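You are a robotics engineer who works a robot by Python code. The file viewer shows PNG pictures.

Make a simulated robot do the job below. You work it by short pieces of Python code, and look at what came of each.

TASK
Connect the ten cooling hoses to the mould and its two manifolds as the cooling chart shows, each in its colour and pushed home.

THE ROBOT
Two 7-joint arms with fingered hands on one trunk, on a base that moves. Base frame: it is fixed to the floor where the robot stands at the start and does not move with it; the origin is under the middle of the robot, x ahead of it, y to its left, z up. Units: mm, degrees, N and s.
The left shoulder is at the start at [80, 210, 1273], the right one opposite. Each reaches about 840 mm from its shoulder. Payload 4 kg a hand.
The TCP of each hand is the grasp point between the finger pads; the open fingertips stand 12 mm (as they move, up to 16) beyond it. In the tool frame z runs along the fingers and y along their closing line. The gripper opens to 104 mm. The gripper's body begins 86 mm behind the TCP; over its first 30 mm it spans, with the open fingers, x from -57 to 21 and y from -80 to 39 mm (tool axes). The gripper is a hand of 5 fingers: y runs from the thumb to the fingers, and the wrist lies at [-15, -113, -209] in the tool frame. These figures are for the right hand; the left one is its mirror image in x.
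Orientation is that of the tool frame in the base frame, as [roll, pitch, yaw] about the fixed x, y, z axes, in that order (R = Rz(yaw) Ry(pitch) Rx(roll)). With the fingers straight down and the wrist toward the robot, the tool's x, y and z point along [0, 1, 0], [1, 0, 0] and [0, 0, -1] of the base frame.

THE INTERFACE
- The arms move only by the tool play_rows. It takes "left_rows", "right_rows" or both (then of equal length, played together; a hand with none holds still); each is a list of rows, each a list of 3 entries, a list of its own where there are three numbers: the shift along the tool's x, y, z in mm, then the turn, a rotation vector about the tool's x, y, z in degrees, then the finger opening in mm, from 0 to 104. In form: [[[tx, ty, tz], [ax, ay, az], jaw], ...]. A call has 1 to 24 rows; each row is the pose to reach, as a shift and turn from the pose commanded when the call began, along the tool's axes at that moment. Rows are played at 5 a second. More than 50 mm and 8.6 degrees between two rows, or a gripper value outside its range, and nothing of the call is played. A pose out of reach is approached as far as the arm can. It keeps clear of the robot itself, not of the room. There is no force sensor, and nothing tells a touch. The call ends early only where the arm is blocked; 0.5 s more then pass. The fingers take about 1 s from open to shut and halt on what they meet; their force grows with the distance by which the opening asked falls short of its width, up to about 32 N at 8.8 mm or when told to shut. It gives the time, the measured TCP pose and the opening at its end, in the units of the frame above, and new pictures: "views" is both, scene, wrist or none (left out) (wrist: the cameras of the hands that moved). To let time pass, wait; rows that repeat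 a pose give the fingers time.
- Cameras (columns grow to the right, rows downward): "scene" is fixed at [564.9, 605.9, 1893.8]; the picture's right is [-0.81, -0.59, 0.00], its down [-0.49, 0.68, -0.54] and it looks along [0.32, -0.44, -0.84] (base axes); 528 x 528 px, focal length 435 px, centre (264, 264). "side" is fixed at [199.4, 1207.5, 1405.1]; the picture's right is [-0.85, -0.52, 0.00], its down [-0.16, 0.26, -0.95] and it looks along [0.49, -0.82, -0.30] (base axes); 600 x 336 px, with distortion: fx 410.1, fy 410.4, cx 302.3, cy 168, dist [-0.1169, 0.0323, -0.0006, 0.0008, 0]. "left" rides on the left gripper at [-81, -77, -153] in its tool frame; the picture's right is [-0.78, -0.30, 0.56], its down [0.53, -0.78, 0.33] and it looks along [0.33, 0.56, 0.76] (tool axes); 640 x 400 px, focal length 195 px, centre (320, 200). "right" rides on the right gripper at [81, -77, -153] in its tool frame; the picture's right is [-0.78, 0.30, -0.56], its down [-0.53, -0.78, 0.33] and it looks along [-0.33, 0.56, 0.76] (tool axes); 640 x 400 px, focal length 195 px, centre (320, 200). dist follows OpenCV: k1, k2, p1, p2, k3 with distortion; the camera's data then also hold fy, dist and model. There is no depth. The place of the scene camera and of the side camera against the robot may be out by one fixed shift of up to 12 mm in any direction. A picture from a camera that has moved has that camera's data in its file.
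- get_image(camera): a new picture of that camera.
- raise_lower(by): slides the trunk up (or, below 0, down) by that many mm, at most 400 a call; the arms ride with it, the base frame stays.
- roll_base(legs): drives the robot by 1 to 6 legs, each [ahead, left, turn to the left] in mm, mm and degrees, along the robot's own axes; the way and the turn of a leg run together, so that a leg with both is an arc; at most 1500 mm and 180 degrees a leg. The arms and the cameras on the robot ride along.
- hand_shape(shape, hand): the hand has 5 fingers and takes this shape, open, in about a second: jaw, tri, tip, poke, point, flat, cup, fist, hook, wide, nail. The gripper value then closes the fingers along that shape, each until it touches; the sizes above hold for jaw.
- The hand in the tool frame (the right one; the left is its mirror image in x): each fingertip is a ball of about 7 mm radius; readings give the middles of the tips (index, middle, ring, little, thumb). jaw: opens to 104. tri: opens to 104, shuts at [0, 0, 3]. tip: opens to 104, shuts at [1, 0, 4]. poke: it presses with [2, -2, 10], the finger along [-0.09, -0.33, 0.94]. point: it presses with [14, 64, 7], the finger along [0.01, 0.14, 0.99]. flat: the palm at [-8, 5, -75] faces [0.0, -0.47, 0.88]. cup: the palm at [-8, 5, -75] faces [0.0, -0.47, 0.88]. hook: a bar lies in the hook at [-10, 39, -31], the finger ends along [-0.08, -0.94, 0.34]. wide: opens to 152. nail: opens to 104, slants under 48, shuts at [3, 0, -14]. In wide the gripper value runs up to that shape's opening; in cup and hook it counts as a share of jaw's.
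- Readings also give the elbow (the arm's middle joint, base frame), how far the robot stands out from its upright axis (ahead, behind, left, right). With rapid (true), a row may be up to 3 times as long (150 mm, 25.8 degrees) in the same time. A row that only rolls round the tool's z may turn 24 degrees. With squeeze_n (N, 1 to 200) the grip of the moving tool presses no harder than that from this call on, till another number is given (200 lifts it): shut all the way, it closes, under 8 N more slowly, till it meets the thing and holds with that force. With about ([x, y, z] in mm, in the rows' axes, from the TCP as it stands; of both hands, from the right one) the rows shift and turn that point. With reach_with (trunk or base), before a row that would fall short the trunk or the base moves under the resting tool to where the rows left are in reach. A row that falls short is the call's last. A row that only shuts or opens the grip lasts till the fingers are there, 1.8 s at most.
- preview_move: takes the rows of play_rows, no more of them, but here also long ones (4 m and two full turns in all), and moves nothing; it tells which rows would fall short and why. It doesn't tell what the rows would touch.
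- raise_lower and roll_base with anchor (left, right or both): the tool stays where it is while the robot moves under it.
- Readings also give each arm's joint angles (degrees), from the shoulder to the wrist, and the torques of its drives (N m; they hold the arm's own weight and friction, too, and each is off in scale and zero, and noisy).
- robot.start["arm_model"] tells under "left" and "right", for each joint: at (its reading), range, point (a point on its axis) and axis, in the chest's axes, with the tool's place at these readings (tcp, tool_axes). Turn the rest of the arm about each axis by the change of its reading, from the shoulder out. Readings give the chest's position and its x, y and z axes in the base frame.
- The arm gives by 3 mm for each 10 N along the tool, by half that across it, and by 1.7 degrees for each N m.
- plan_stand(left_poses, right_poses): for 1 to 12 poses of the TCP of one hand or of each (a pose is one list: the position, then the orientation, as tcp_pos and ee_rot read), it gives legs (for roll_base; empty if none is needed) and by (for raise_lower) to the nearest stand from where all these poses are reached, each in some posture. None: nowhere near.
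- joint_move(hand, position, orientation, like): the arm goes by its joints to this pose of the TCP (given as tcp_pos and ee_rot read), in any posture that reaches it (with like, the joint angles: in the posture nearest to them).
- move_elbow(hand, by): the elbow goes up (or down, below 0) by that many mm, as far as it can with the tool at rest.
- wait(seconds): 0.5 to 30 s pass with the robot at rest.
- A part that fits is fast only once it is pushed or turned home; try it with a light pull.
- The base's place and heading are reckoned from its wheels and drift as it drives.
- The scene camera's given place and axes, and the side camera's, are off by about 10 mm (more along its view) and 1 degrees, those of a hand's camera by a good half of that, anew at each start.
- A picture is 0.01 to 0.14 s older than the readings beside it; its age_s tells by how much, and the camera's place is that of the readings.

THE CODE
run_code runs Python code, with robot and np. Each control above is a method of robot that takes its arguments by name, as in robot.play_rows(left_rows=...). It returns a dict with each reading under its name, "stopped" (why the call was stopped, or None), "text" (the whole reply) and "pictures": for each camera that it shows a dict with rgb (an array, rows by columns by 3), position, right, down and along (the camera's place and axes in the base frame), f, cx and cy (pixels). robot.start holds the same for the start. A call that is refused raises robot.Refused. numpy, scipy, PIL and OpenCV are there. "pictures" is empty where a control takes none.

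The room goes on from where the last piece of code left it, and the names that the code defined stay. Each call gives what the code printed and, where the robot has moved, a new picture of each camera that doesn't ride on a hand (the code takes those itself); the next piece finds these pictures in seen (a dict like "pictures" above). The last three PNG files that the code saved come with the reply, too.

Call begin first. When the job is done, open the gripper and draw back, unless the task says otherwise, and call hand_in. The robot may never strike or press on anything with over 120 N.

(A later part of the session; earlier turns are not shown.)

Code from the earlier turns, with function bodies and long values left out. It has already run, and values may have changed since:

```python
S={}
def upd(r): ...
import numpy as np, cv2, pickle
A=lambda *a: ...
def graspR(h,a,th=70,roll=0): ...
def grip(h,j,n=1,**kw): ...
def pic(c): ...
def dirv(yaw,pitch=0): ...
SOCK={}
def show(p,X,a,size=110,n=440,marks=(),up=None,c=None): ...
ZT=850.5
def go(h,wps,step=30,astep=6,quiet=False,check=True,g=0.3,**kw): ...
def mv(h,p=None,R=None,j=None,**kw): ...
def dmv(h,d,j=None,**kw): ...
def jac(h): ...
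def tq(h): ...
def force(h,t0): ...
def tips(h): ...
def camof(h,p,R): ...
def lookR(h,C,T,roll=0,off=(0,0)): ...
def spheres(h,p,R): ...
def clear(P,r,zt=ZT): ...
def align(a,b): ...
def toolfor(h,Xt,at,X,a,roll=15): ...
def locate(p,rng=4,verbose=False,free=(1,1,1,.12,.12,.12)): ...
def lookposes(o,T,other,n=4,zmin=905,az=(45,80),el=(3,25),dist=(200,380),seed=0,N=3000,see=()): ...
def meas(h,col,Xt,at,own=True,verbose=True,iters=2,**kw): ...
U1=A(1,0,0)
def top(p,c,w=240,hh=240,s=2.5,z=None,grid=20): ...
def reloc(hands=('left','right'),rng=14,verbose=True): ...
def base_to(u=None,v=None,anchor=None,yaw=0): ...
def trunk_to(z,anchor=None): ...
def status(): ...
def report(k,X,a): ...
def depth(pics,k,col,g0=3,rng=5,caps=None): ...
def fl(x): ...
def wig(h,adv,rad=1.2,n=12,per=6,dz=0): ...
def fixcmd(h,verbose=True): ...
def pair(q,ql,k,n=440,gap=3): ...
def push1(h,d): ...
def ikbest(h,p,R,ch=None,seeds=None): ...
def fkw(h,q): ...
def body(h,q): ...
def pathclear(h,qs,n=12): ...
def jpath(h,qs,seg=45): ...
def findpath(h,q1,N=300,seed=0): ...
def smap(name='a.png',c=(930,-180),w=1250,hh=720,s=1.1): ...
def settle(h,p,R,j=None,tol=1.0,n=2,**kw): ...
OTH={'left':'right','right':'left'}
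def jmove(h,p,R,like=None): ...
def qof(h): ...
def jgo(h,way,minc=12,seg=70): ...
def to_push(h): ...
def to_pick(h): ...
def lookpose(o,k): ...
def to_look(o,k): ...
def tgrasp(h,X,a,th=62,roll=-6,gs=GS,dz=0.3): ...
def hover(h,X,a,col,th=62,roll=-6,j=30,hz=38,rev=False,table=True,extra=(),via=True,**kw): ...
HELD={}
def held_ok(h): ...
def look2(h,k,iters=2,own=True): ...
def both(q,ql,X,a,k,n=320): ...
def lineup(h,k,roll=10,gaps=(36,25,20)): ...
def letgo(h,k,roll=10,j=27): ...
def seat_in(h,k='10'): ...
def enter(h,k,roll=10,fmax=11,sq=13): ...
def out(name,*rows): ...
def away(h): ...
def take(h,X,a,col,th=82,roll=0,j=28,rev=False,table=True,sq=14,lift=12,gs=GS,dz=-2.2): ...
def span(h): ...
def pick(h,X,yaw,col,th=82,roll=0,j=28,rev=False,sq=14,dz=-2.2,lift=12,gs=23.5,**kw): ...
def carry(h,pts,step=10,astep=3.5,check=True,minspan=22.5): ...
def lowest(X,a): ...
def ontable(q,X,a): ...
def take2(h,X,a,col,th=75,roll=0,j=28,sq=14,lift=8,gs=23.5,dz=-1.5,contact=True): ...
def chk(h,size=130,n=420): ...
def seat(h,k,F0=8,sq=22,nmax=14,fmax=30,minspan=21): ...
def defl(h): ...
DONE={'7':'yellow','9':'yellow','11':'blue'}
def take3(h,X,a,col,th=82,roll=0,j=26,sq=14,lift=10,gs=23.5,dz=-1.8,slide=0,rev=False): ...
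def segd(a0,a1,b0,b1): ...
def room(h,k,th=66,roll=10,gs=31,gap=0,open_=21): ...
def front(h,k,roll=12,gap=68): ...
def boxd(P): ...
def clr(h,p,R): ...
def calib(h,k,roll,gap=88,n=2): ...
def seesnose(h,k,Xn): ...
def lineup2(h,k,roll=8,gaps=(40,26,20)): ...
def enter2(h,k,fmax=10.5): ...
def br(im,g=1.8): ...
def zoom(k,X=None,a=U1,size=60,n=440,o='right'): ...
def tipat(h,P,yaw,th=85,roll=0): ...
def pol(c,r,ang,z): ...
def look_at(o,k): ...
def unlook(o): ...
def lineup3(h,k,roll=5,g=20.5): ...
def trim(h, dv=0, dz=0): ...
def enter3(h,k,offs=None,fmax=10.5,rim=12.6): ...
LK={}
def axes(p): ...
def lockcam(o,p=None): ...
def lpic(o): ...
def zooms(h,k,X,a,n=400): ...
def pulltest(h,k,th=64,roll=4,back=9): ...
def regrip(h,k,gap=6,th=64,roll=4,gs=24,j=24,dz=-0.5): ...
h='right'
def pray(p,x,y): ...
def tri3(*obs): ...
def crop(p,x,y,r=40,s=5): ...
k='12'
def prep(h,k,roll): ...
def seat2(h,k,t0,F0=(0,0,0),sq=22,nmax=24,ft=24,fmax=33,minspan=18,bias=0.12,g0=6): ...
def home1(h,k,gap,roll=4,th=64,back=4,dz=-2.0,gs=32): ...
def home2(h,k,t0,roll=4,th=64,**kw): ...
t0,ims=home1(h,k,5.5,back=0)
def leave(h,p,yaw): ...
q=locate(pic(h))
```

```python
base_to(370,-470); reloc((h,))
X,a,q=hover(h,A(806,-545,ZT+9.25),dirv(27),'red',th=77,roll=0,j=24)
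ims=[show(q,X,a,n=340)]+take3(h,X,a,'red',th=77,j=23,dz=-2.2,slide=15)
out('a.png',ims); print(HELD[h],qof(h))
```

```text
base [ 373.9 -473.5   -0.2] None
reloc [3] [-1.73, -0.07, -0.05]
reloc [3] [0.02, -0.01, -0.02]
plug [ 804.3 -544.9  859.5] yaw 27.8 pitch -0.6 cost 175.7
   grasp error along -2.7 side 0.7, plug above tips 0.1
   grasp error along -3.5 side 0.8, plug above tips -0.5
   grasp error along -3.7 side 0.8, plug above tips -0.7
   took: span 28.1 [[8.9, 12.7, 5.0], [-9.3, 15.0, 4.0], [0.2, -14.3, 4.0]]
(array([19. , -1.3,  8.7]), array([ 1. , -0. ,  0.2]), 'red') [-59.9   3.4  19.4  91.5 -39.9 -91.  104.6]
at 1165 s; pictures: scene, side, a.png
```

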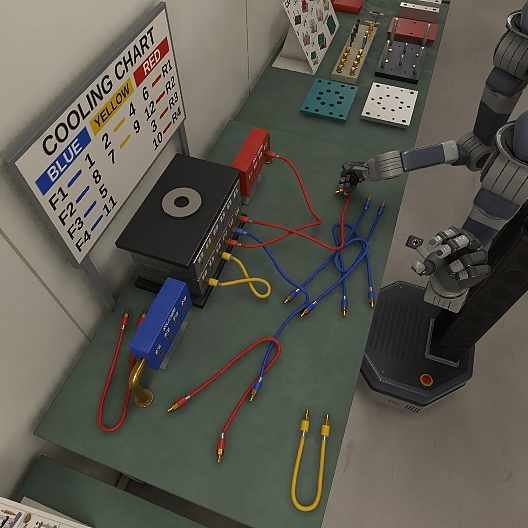

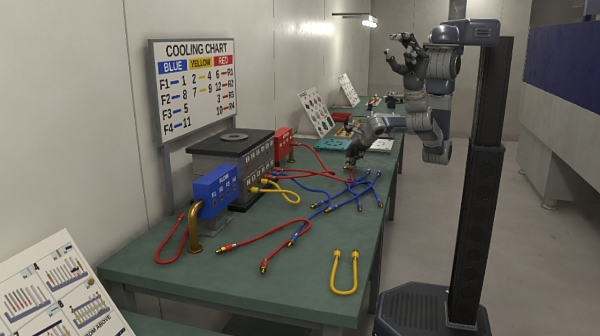

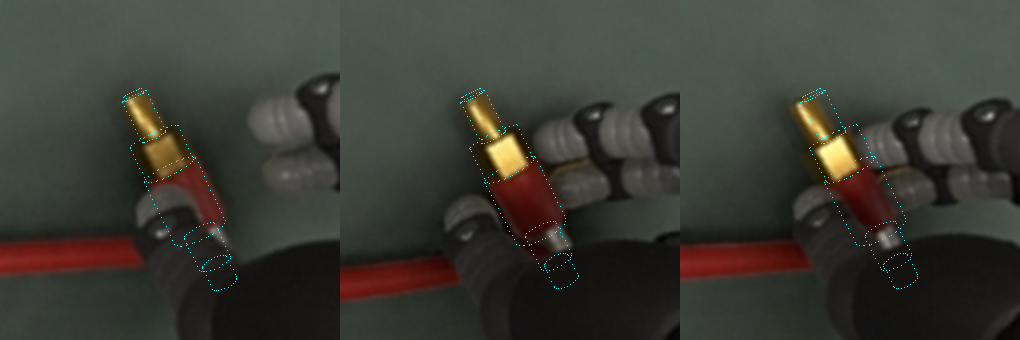

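```python
k='R2'
carry(h,[(A(812,-540,915),dirv(24,14),0),(A(838,-520,980),dirv(16,20),0),(A(895,-485,1005),dirv(8,12),3),(A(935,-462,990),dirv(2,4),5)],minspan=23.5,step=12)
base_to(470,-420,anchor=h); reloc((h,)); print(qof(h),span(h))
i0=prep(h,k,5)
ims=lineup3(h,k,5)
out('a.png',[i0,np.vstack(ims[:2]),ims[2]])
```

```text
spans [26.8, 26.8, 26.8, 26.8] at [ 914.5 -464.7  991.8] q [ -50.   49.   23.   55.  -54. -102.  119.]
base [ 465.1 -420.2   -0.7] None
reloc [4] [1.4, 0.85, 0.22]
reloc [4] [0.01, 0.03, 0.01]
[ -58.8   29.9   23.9   86.1  -51.2 -113.7  112.5] 26.85
   spans [26.8] at [ 937.2 -454.6  974.4] q [ -55.   36.   25.   75.  -51. -112.  114.]
   spans [26.8] at [ 937.4 -454.6  968.8] q [ -55.   36.   25.   74.  -51. -111.  115.]
   R2 gap 89.7 tip dv 1.8 dz 3.5 yaw 2.0 pitch -1.5 | th 75 side -4 w 8.8 lab 4/4
   spans [26.8] at [ 943.8 -454.   969.4] q [ -55.   36.   25.   73.  -51. -110.  118.]
   R2 gap 84.5 tip dv 0.5 dz 4.1 yaw 0.2 pitch 0.5 | th 76 side -4 w 8.8 lab 4/4
   lock left [ 0.4 -1.3  0.1] [ 0.1 -0.   0.1]
   clearance 5.0 room {}
   R2 gap 46.8 tip dv -2.8 dz -2.7 yaw -5.4 pitch -9.9 | th 66 side 2 w 8.8 lab 0/4
   fit rejected 1.7927483846723034 11.294543163396776
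   tip [-4.7  1.   1.4] span 26.9
at 1184 s; pictures: scene, side, a.png
```

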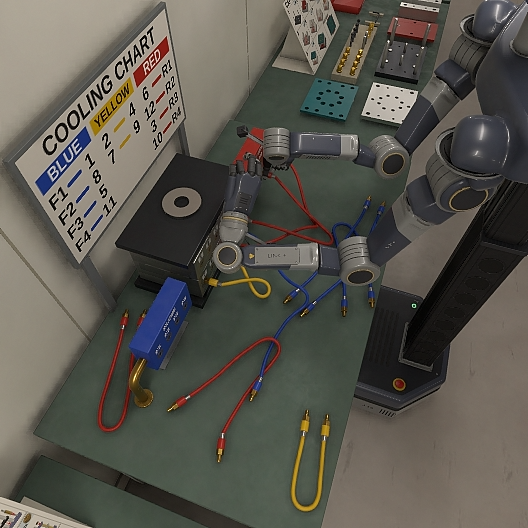

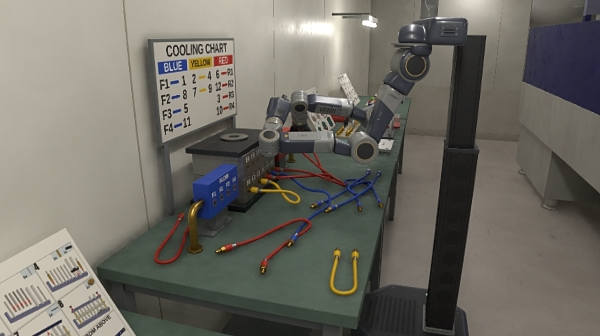

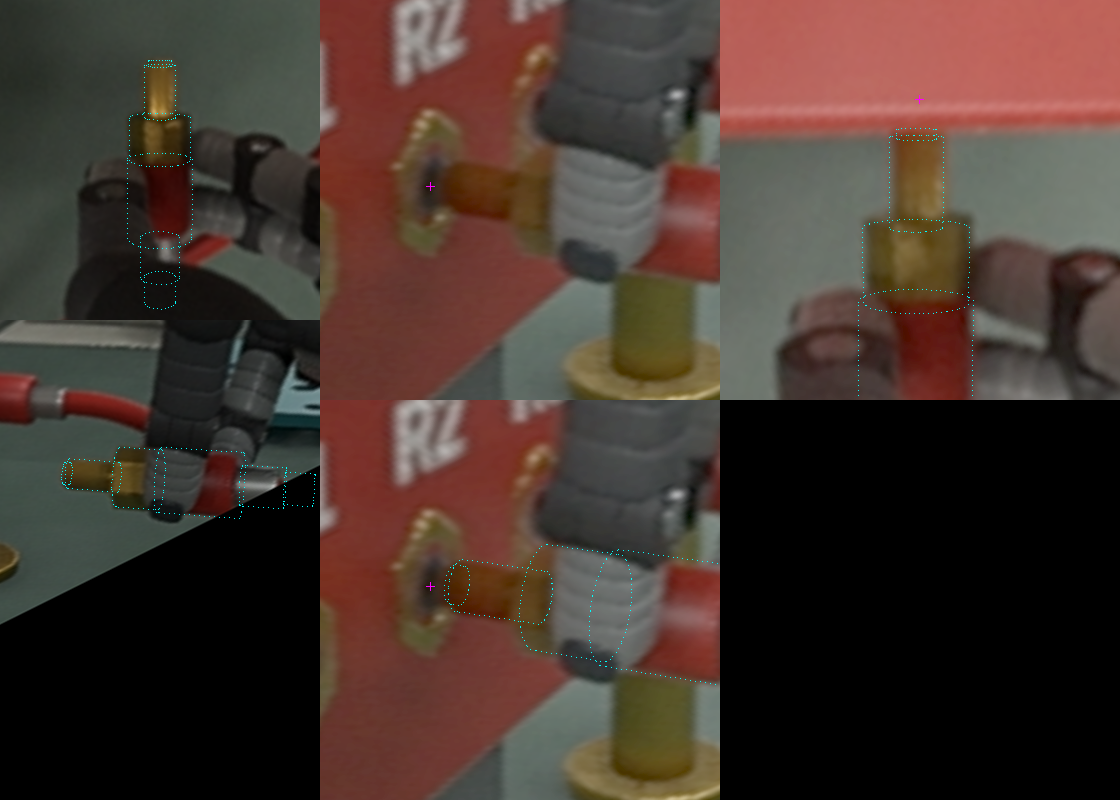

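```python
def stage2(h,k,dv=0,dz=0,roll=4,th=64):
    trim(h,dv,dz); g=enter3(h,k); z=zooms(h,k,SOCK[k]-A(6,0,0),U1)
    if g is None or g>8.5: out('a.png',z); return
    t0,ims=home1(h,k,6,roll=roll,th=th)
    if span(h)<22.5 or span(h)>29.5: print('odd grip'); out('a.png',[z[0]]+ims); return t0
    i2=home2(h,k,t0,roll=roll,th=th); out('a.png',[z[0]]+ims,i2); print(DONE); return t0
t0=stage2(h,k,0,-0.5)
```

```text
try [0. 0.] 15.2(-1.5,-0.4)F0 13.1(0.3,0.3)F1 13.0(0.4,0.9)F3 11.4(-0.8,0.6)F3 10.8(-1.0,1.0)F5
   enter 10:F[7, 1, 0] s27 8:F[5, 1, 1] s25 8:F[7, 1, 0] s25 5:F[10, 1, -1] s27 4:F[12, 1, -1] s26
   regrip off [3.  1.6 0. ] err [ 0.6 -0.3 -1.1]
   span 26.05 [[8.4, 15.1, 3.2], [-9.2, 10.4, 4.4], [0.3, -13.3, 2.1]] [0.6 0.2 0.7] [[4.5, 7.5], [4.0, 5.8]]
   seat 5.2:F[6, 1, -2] s25 t-0 | 5.5:F[11, 2, -1] s24 t-0 | 6.5:F[15, 2, -1] s24 t-0 | 6.2:F[17, 2, -2] s25 t-1 | 6.0:F[19, 3, -2] s26 t-1 | 5.5:F[19, 3, -3] s26 t-1 | 5.8:F[21, 3, -2] s26 t-1 | 3.0:F[18, 2, -2] s26 t-1 | 1.2:F[20, 2, -2] s26 t-1 | 1.2:F[22, 3, -2] s26 t-1 cum [0.5 1. ]
   regrip off [0.7 0.9 0. ] err [ 0.1 -0.6  0.4]
   pull F[-5, 1, 1] F[-7, 0, 1] F[-11, 1, 0] span 26.7
   gap [[-0.5, 0.0], [-1.0, 0.8]] labels 3 0
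{'7': 'yellow', '9': 'yellow', '11': 'blue', '10': 'red', 'R4': 'red', '12': 'red', 'R2': 'red'}
at 1211 s; pictures: scene, side, a.png
```

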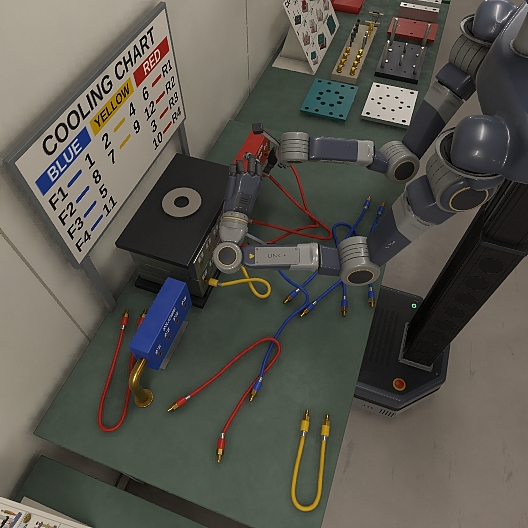

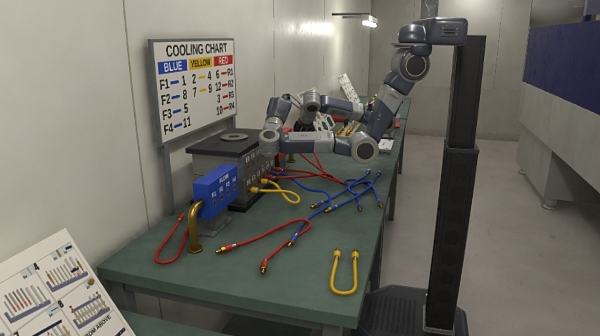

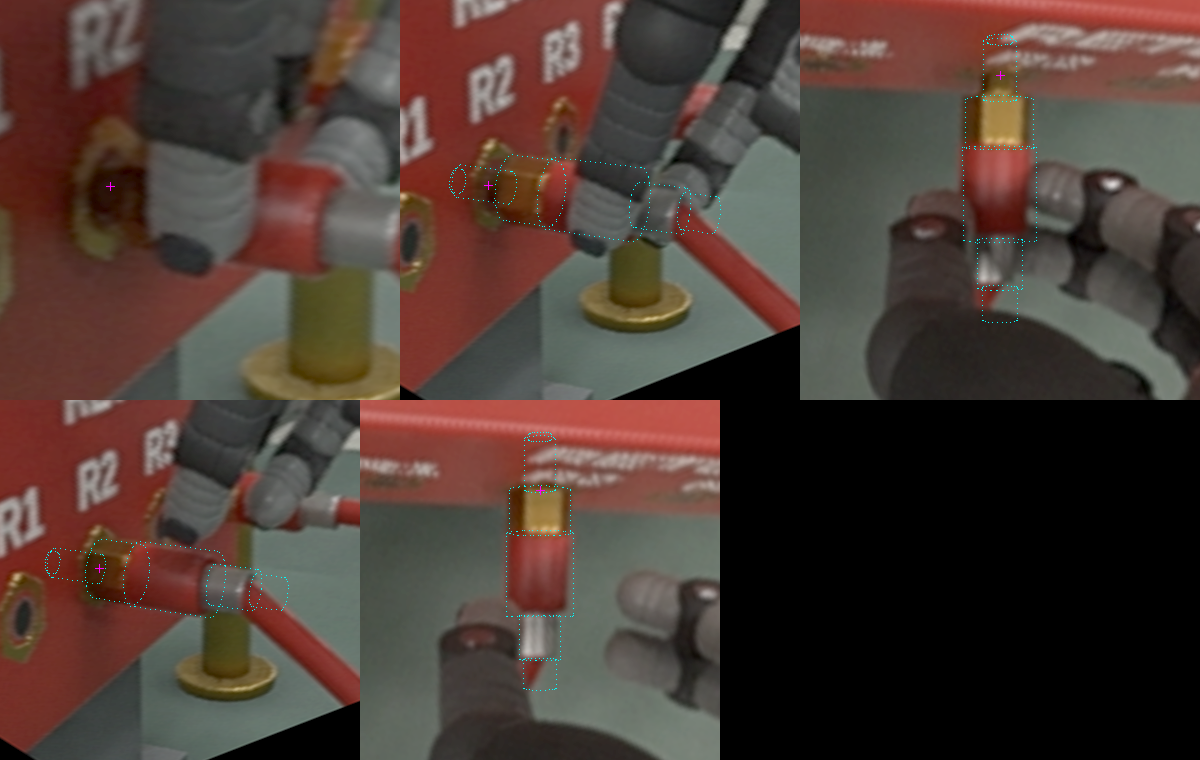

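```python
leave(h,(880,-470,1080),70)
smap('a.png')
base_to(335,-100); base_to(335,220); reloc((h,)); status()
```

```text
base [ 337.2 -106.    -0.3] None
base [337.4 224.2  -0.5] None
reloc [10] [-0.01, 4.4, 0.59]
reloc [10] [-0.06, 0.04, 0.02]
right [ 747.4  171.  1080.8] q [ -49.   17.   17.  123.  -26. -103.   42.] elbow [ 455.9   64.2 1040.3]
left [ 553.9  732.9 1386.7] q [ 71.  -6.   3. 122.  -9.  40.  33.] elbow [ 400.2  380.2 1034.5]
at 1223 s; pictures: scene, side, a.png
```

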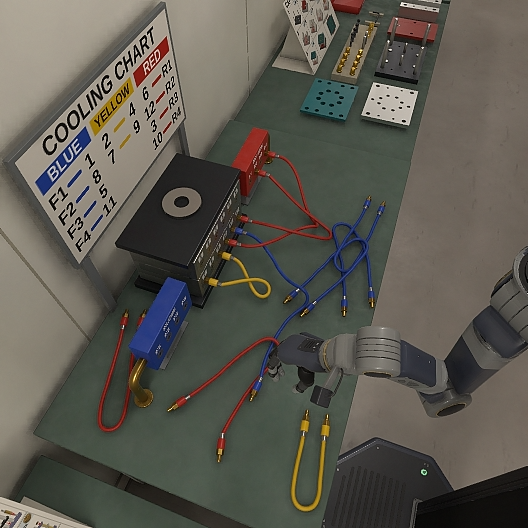

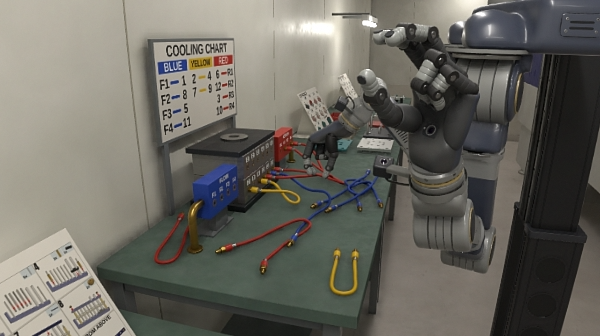

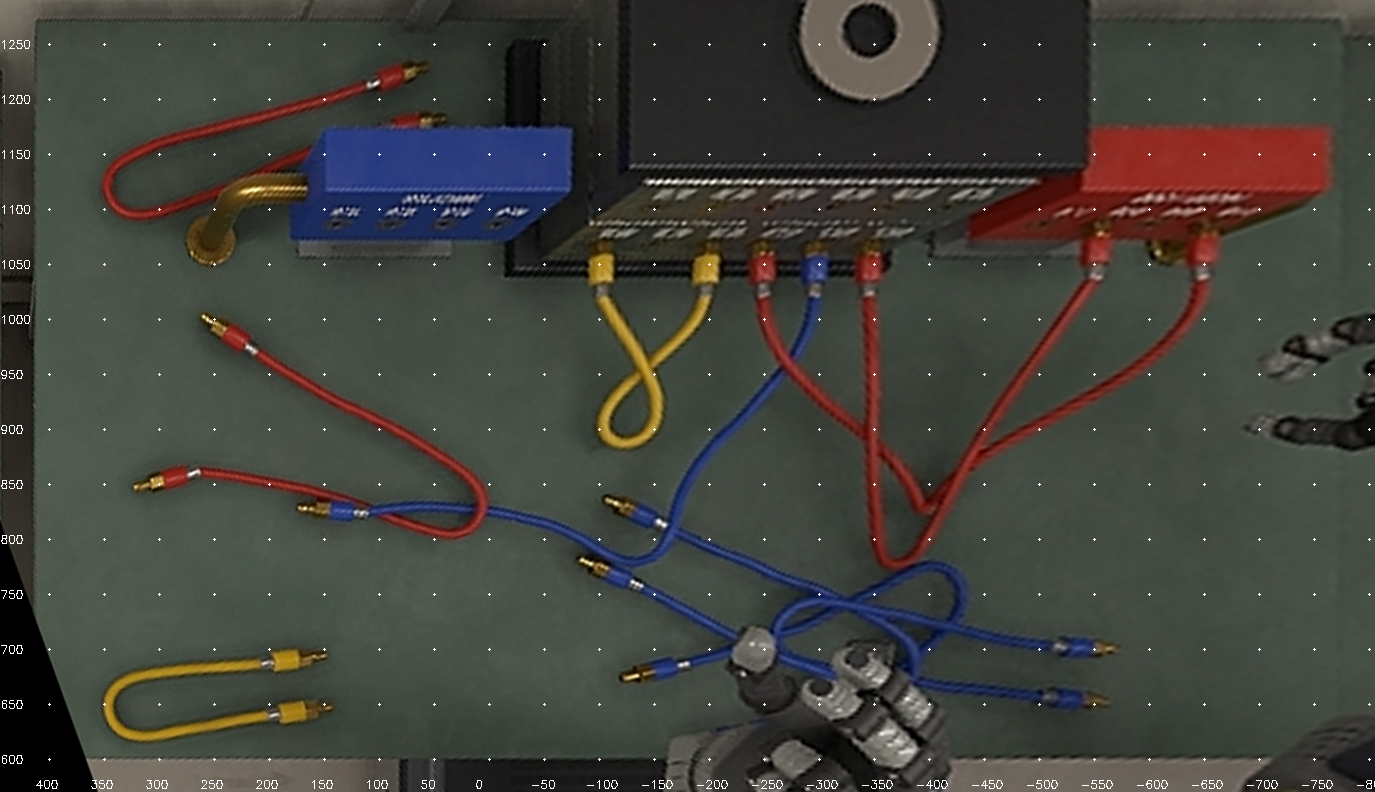

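```python
X,a,q=hover(h,A(849,308,ZT+9.25),dirv(108),'red',th=77,roll=0,j=26)
ims=[show(q,X,a,n=340)]+take3(h,X,a,'red',th=77,j=26,dz=-2.4)
out('a.png',ims); print(HELD[h],qof(h))
```

```text
plug [851.4 309.7 859.2] yaw 103.0 pitch -1.0 cost 81.0
   grasp error along -1.8 side 0.2, plug above tips 0.5
   took: span 28.3 [[7.9, 14.4, 4.0], [-8.4, 14.4, 3.5], [-0.2, -13.9, 2.9]]
(array([21.2, -1. ,  8. ]), array([ 1. , -0. ,  0.2]), 'red') [-39.6  22.7  16.   69.1  -2.1 -52.2  14.9]
at 1229 s; pictures: scene, side, a.png
```

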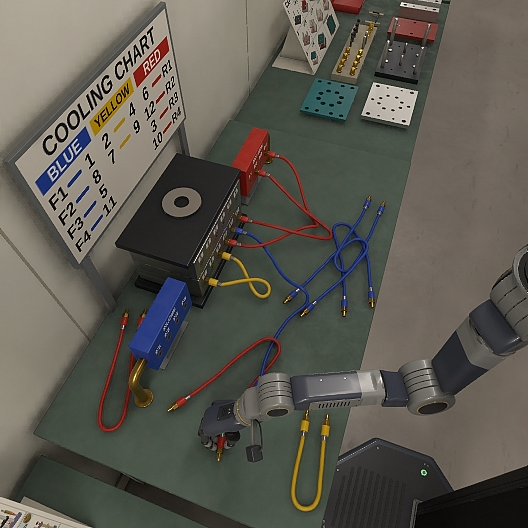

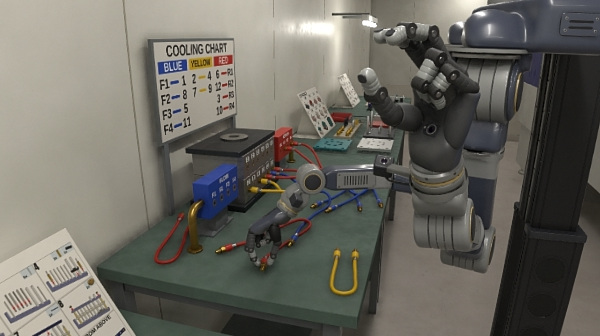

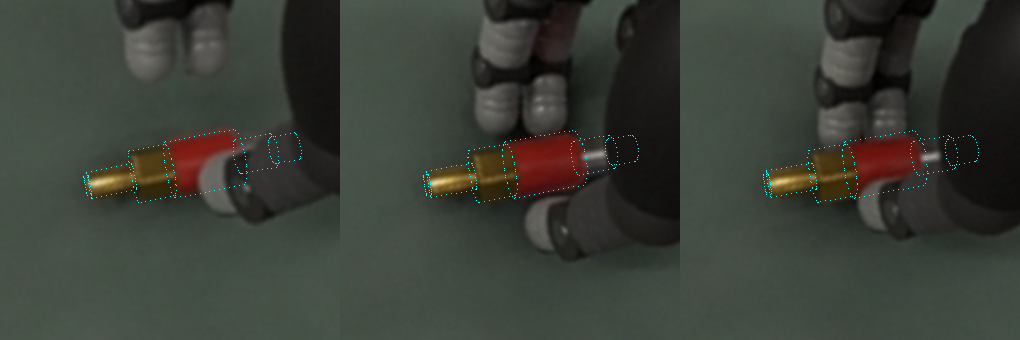

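```python
carry(h,[(A(880,308,875),dirv(92,3),0),(A(912,300,885),dirv(82,6),0),(A(915,290,945),dirv(80,22),0),(A(900,250,1050),dirv(78,45),0)],minspan=23.5,step=12)
i1=top(pic('scene'),(880,100),600,400,1.1,grid=50)
carry(h,[(A(870,195,1180),dirv(70,60),0),(A(835,155,1320),dirv(55,70),0),(A(810,130,1450),dirv(35,74),0),(A(800,115,1570),dirv(20,76),0)],minspan=23.5,step=16,astep=4)
out('a.png',i1); status()
```

```text
spans [28.3, 28.3, 27.4, 27.4] at [ 897.   229.8 1035.2] q [-35.  16.  29.  91.  30. -51.  29.]
   spans [27.4, 27.1, 28.0, 27.1] at [ 791.7  110.9 1548.5] q [-47.  79.   2. 116. -65. -96.  76.]
right [ 791.7  110.9 1548.5] q [-47.  79.   2. 116. -65. -96.  76.] elbow [ 612.8  222.2 1250.9]
left [ 554.4  731.6 1388.1] q [ 71.  -5.   3. 122.  -9.  41.  34.] elbow [ 399.2  383.2 1032.8]
at 1246 s; pictures: scene, side, a.png
```

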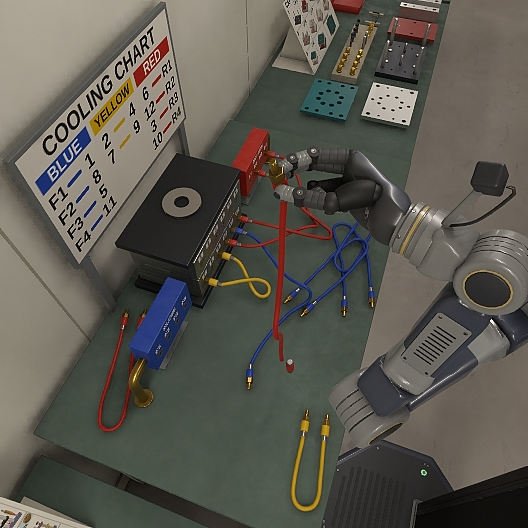

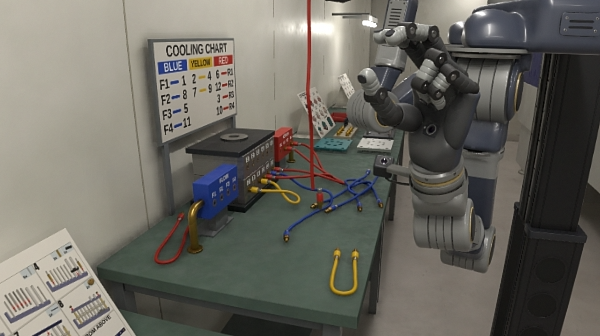

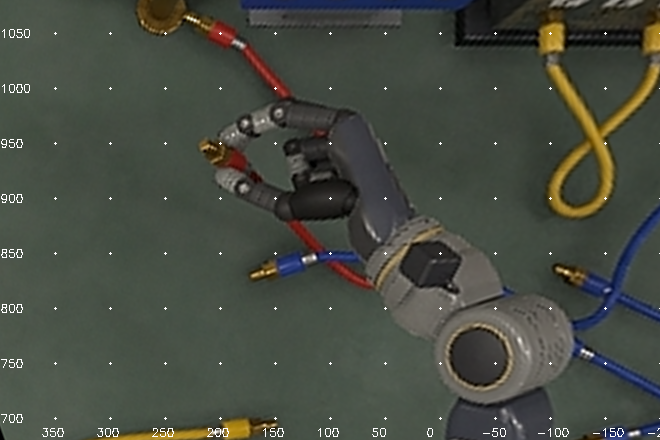

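```python
upd(robot.wait(seconds=4)); ps=pic('scene'); pd=pic('side'); out('a.png',[crop(ps,285,355),crop(pd,314,190)]); print(span(h))
```

```text
26.9
at 1256 s; pictures: scene, side, a.png
```

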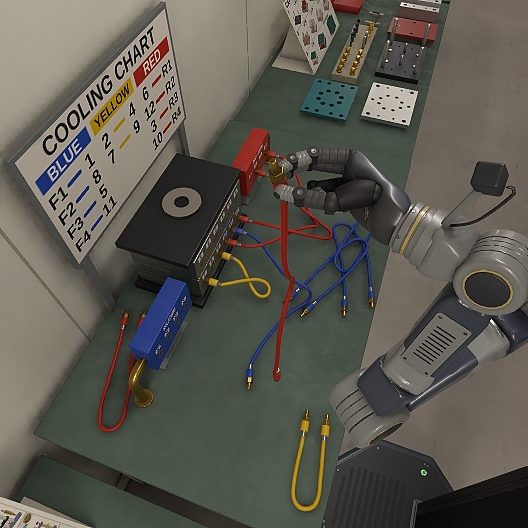

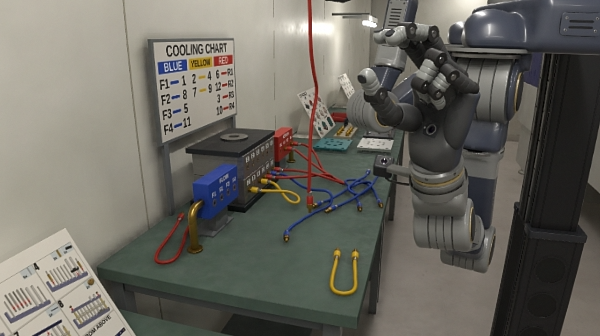

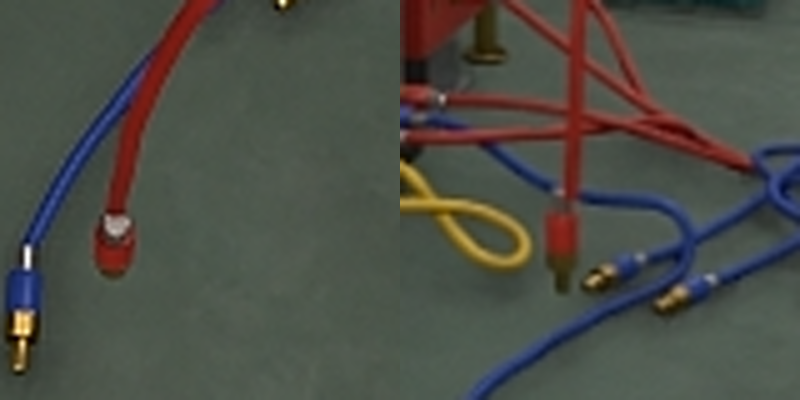

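```python
base_to(335,-470); upd(robot.wait(seconds=3)); print(span(h))
carry(h,[(A(860,-610,1545),dirv(20,76),0),(A(895,-630,1490),dirv(20,76),0),(A(895,-630,1462),dirv(20,76),0)],minspan=23.5,step=12,astep=4); upd(robot.wait(seconds=1.5))
carry(h,[(A(840,-605,1420),dirv(20,74),0),(A(790,-565,1350),dirv(18,70),0),(A(780,-500,1260),dirv(14,60),0)],minspan=23.5,step=14,astep=4)
smap('b.png',c=(850,-430),w=760,hh=520,s=1.2)
```

```text
base [ 328.7 -480.4   -1. ] None
26.5
   spans [26.5, 26.5, 26.5] at [ 887.3 -634.  1440. ] q [-39.  54.  18. 117. -45. -74.  87.]
   spans [26.5, 26.9, 27.5] at [ 764.1 -504.4 1241.7] q [-67.  23.   4. 116. -79. -97. 121.]
at 1281 s; pictures: scene, side, b.png
```

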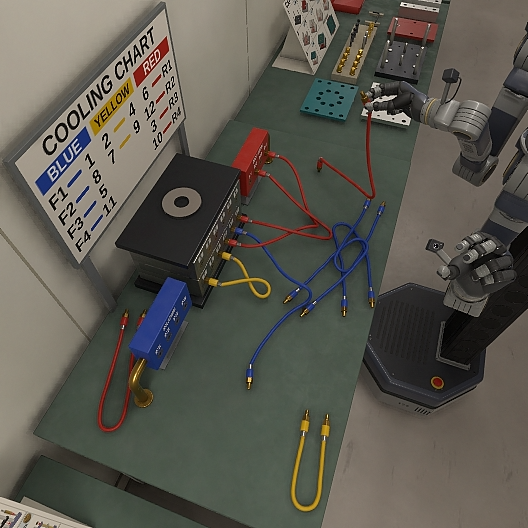

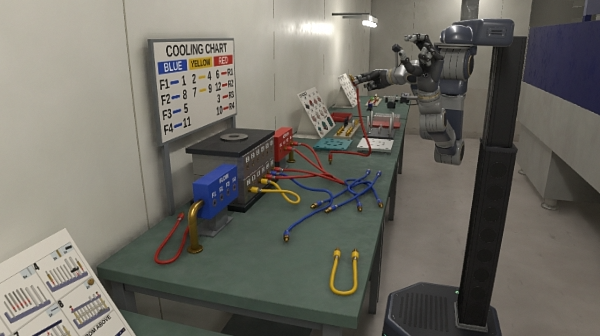

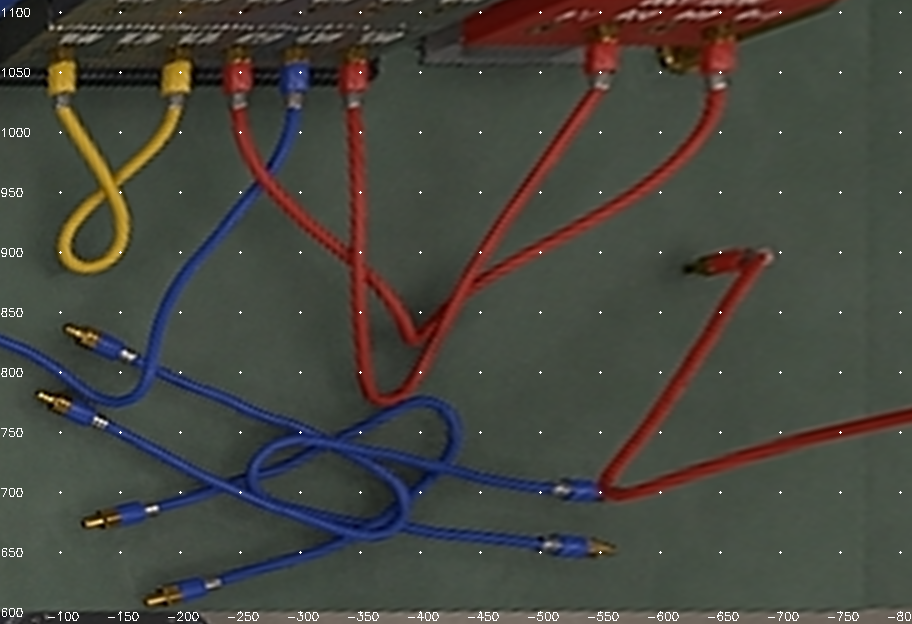

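```python
k='6'
carry(h,[(A(830,-425,1180),dirv(12,44),0),(A(880,-365,1110),dirv(8,26),3)],minspan=23.5,step=14,astep=4)
base_to(440,-290,anchor=h); print(qof(h),span(h))
carry(h,[(A(925,-320,1055),dirv(3,12),5),(A(945,-305,1020),dirv(0,4),5)],minspan=23.5,step=12,astep=4)
base_to(478,-265,anchor=h); reloc((h,)); print(qof(h),span(h))
i1=top(pic('scene'),(850,-480),700,480,0.9,grid=50)
i0=prep(h,k,5)
ims=lineup3(h,k,5)
out('a.png',[i0,np.vstack(ims[:2]),np.vstack([ims[2],i1[:400,-400:]])])
```

```text
spans [27.5, 27.7] at [ 859.5 -368.6 1102.8] q [ -62.   54.   14.   58.  -63. -102.  129.]
base [ 436.  -288.5   -0.8] None
[ -65.    19.5   16.8  114.4  -62.1 -112.2  108. ] 27.4
   spans [27.4, 27.4] at [ 924.  -307.4 1024.1] q [ -64.   44.   37.   75.  -64. -108.  110.]
base [ 480.3 -271.    -1.1] None
reloc [8] [-3.41, 4.71, 0.36]
reloc [8] [-0.04, 0.07, -0.0]
[ -69.2   36.5   37.4   87.3  -62.6 -112.6  106.9] 27.4
   spans [27.4] at [ 935.7 -302.1 1009. ] q [ -69.   42.   44.   81.  -66. -108.  105.]
   spans [27.6] at [ 936.8 -303.6 1004.1] q [ -70.   42.   46.   80.  -67. -107.  105.]
   6 gap 91.1 tip dv 0.3 dz -0.6 yaw -3.2 pitch -5.1 | th 72 side 2 w 13.0 lab 7/3
   spans [27.6] at [ 941.6 -305.  1005.6] q [ -72.   38.   46.   85.  -65. -103.  105.]
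   6 gap 85.4 tip dv 1.5 dz 5.8 yaw 2.6 pitch 2.9 | th 75 side -0 w 13.0 lab 8/3
   lock left [ 0.8 -0.1  1.2] [ 0. -0.  0.]
   clearance 4.0 room {}
   6 gap 46.4 tip dv 0.0 dz -0.7 yaw -2.3 pitch -2.1 | th 73 side 2 w 13.0 lab 2/3
   tip [-4.7  0.4 -0.5] span 27.0
at 1306 s; pictures: scene, side, a.png
```

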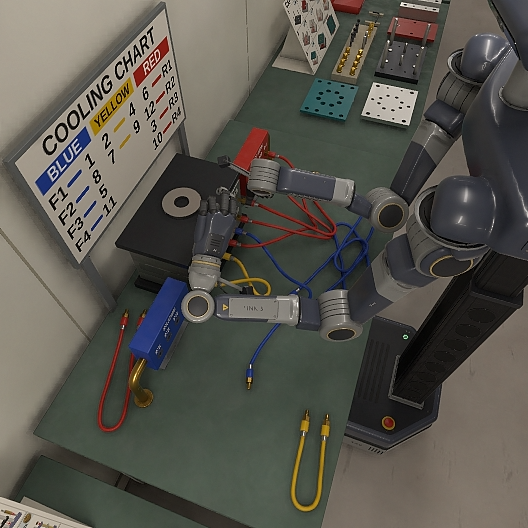

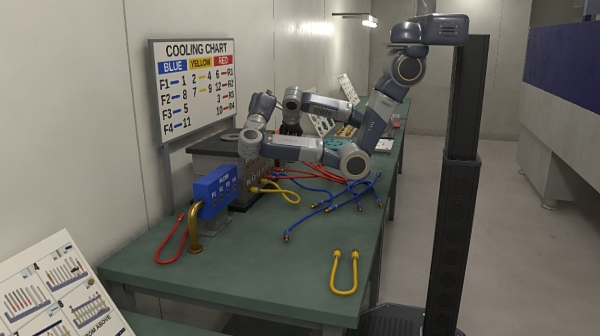

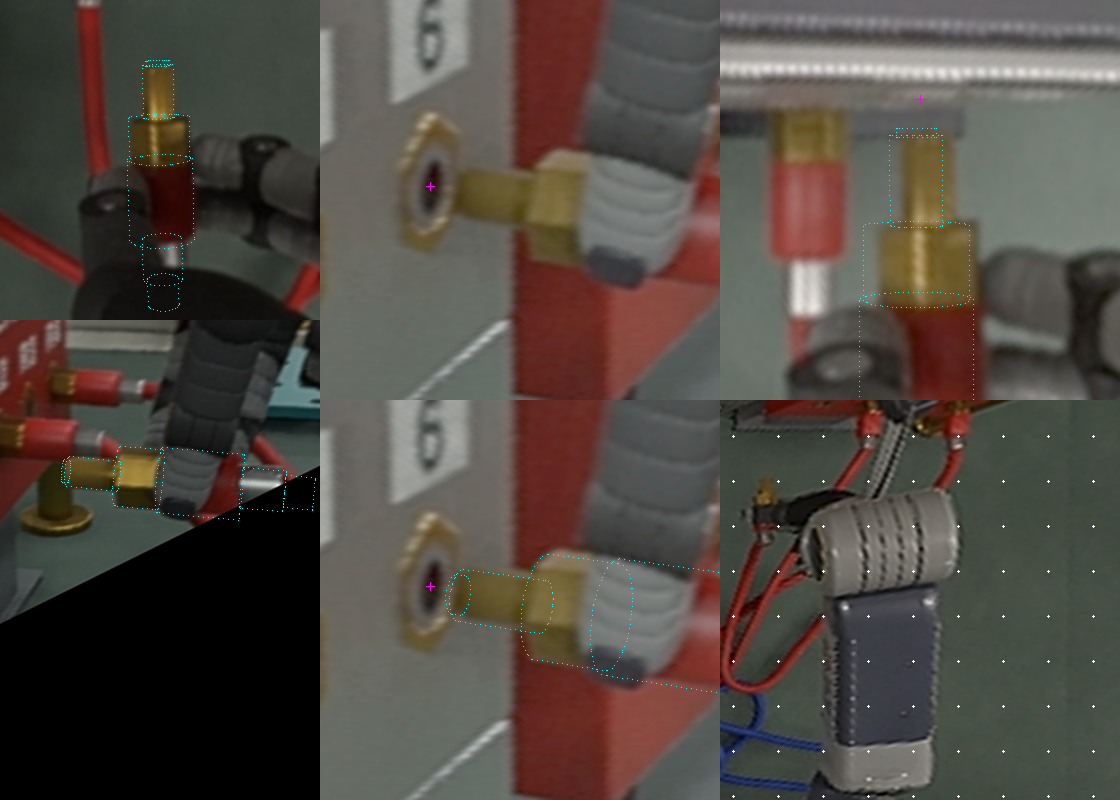

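```python
t0=stage2(h,k,-1.3,0.2)
```

```text
try [0. 0.] 16.5(-0.4,-1.7)F-0 15.2(1.0,-0.6)F0 14.3(-1.6,1.4)F-0 12.0(0.9,2.2)F0 12.6(-0.8,0.9)F2 11.0(-2.0,1.2)F5
   enter 10:F[7, 2, -1] s27 6:F[4, 1, 0] s27 6:F[8, 1, 0] s27 3:F[11, 1, -1] s26
   regrip off [ 1.5 -1.3  0. ] err [0.2 0.1 0.2]
   span 25.45 [[9.5, 13.7, 4.4], [-9.2, 11.0, 4.0], [-0.2, -13.1, 1.9]] [1.  0.8 0.5] [[0.2, 6.8], [4.5, 6.2]]
   seat 7.0:F[8, 2, 0] s24 t-0 | 7.2:F[12, 1, -1] s24 t-0 | 6.8:F[11, 1, 0] s24 t-1 | 5.0:F[17, 2, -1] s24 t-1 | 6.0:F[20, 2, -1] s24 t-2 | 5.8:F[22, 2, -1] s24 t-2 | 6.2:F[25, 2, -1] s24 t-2 | 5.0:F[22, 3, -3] s24 t-2 | 5.2:F[24, 4, -3] s24 t-2 | 1.2:F[21, 3, -1] s24 t-2 | 0.8:F[19, 3, -1] s24 t-2 cum [1.3 0.5]
   regrip off [-0.7  1.1  0. ] err [-0.   1.2 -0.2]
   pull F[-2, 3, 0] F[-7, 2, 0] F[-9, 2, 0] F[-10, 2, -1] F[-8, 2, -1] F[-10, 3, -2] F[-11, 2, -1] span 24.9
   gap [[0.2, 0.8], [-1.0, 1.0]] labels 2 1
{'7': 'yellow', '9': 'yellow', '11': 'blue', '10': 'red', 'R4': 'red', '12': 'red', 'R2': 'red', '6': 'red'}
at 1338 s; pictures: scene, side, a.png
```

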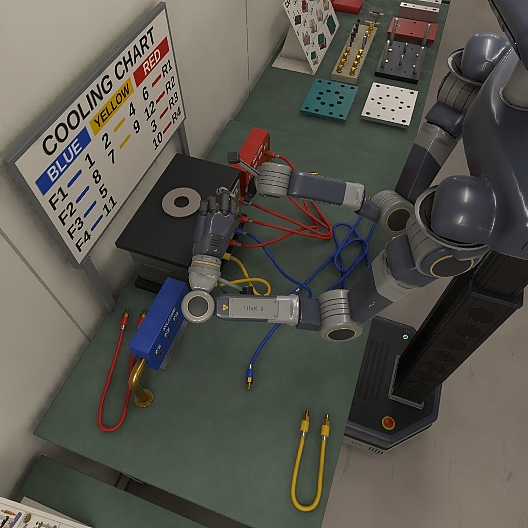

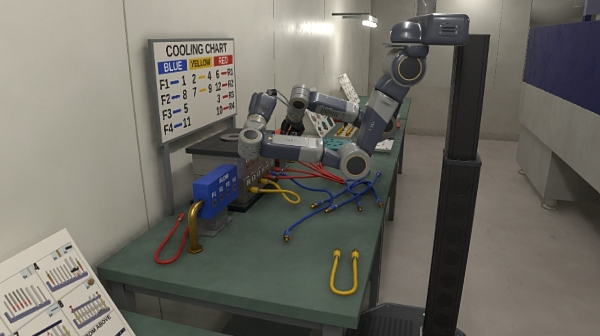

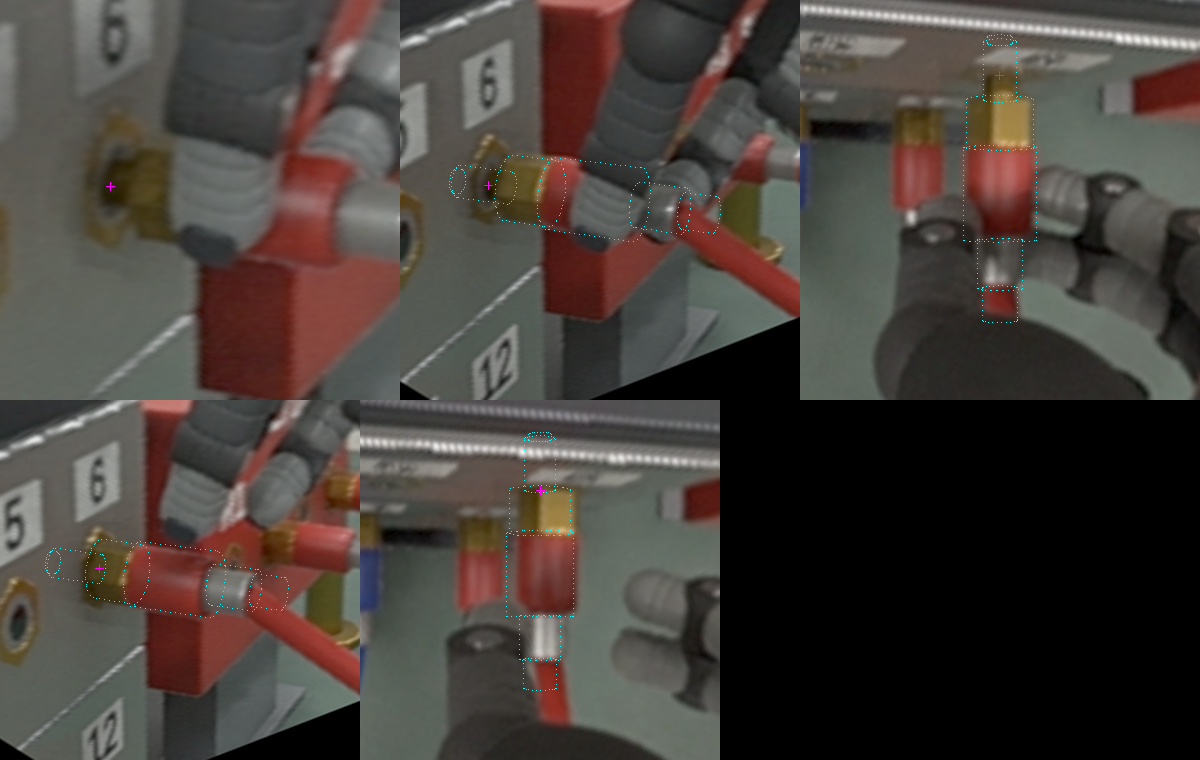

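```python
leave(h,(900,-320,1090),20)
base_to(400,-450); reloc((h,)); status()
q=locate(pic(h)); out('a.png',top(q,(830,-520),480,360,2.0)); smap('b.png',c=(850,-430),w=760,hh=520,s=1.1)
```

```text
base [ 397.8 -448.6   -0.6] None
reloc [4] [-0.24, 1.6, 0.1]
reloc [4] [0.02, -0.01, 0.02]
right [ 822.6 -502.2 1087.3] q [ -81.   42.   49.  102.  -75. -105.   74.] elbow [ 495.8 -470.5 1100.1]
left [ 625.7   61.6 1389.5] q [ 71.  -5.   3. 122.  -9.  40.  34.] elbow [ 466.9 -282.  1037.3]
at 1344 s; pictures: scene, side, a.png, b.png
```

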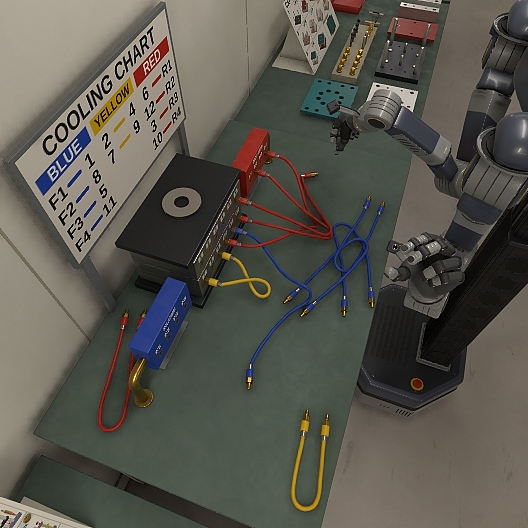

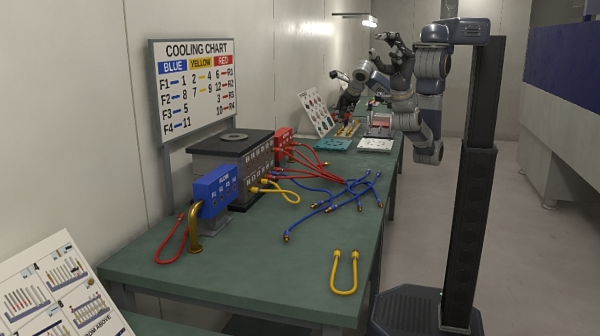

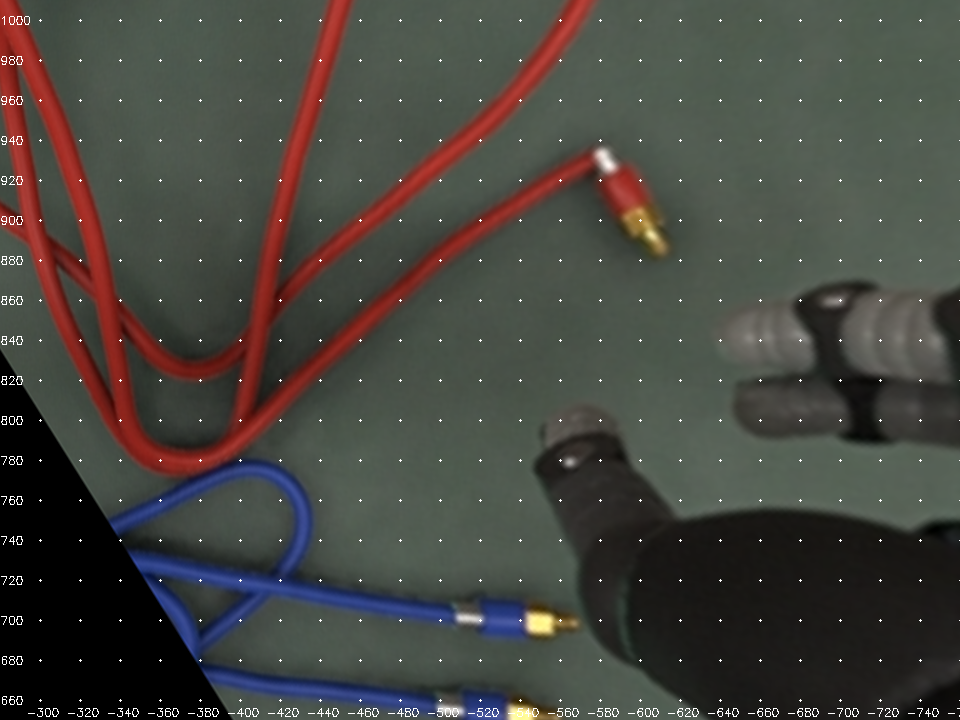

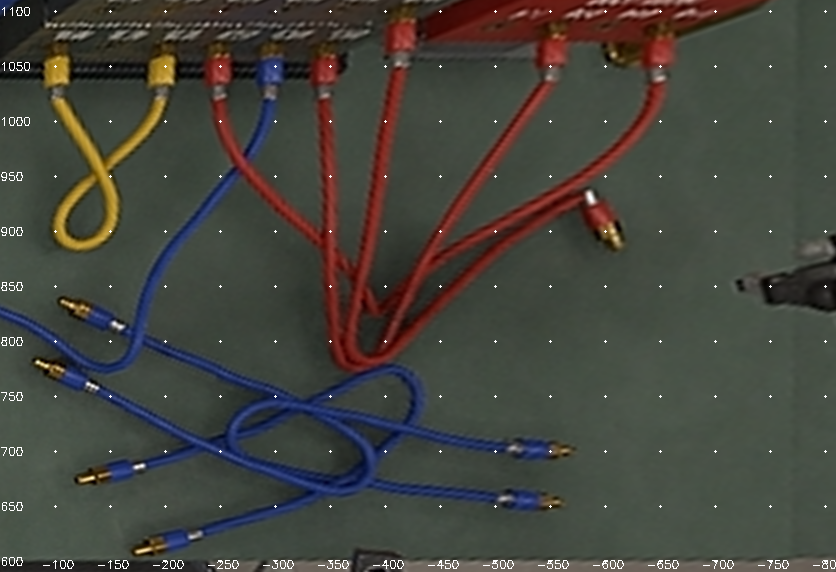

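```python
def swap(new):
    old=OTH[new]
    r=upd(robot.move_elbow(hand=old,by=-100)) if S[old+'_elbow'][2]>1060 else None
    to_push(old); away(old); to_push(new); to_pick(new); status()
    return new
mv(h,A(840,-620,1080),graspR(h,dirv(75),76,0),26,quiet=True); print(qof(h))
h=swap('left')
```

```text
[-57.6  29.2  65.8 125.1 -15.1 -97.2  -3. ]
!! jmove right None 1.2 [-79. -37.  61. 128.   0. -51. 107.] [  5. -12.   0. 128.  10. -55.  60.]
right [ 614.1 -959.7 1389.4] q [ 68.  -5.   6. 122.  -9.  40.  34.] elbow [ 460.5 -615.5 1034.3]
left [ 837.9 -201.5 1051.7] q [ 11. -10.   4. 130.   5. -70.  55.] elbow [ 413.3 -250.7 1041.8]
at 1368 s; pictures: scene, side
```

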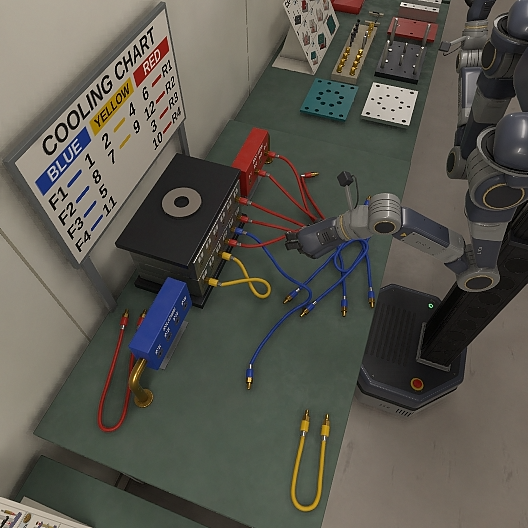

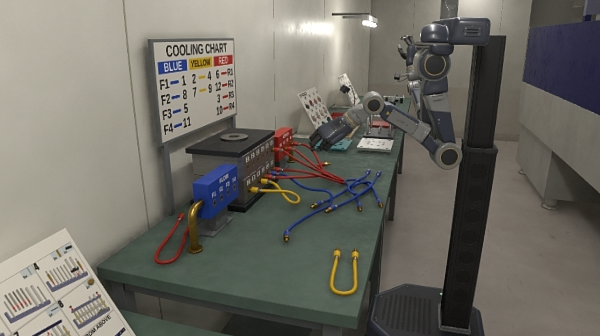

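```python
base_to(450,-490); reloc((h,))
go(h,[(A(860,-450,1070),graspR(h,dirv(-100),78,0),26),(A(905,-592,1030),graspR(h,dirv(-148),80,0),26)],quiet=True)
X,a,q=hover(h,A(895,-604,ZT+9.25),dirv(-148),'red',th=80,roll=0,j=26)
print(qof(h)); out('a.png',[show(q,X,a,size=130,n=400),q['rgb']])
```

```text
base [ 453.3 -486.2   -1. ] None
reloc [17] [2.12, -0.23, 0.07]
reloc [17] [0.01, -0.02, 0.0]
plug [ 897.1 -605.9  859.5] yaw -148.5 pitch -0.1 cost 54.4
[-14.2  25.6 -18.6  72.1  32.7 -66.8 -25.9]
at 1376 s; pictures: scene, side, a.png
```

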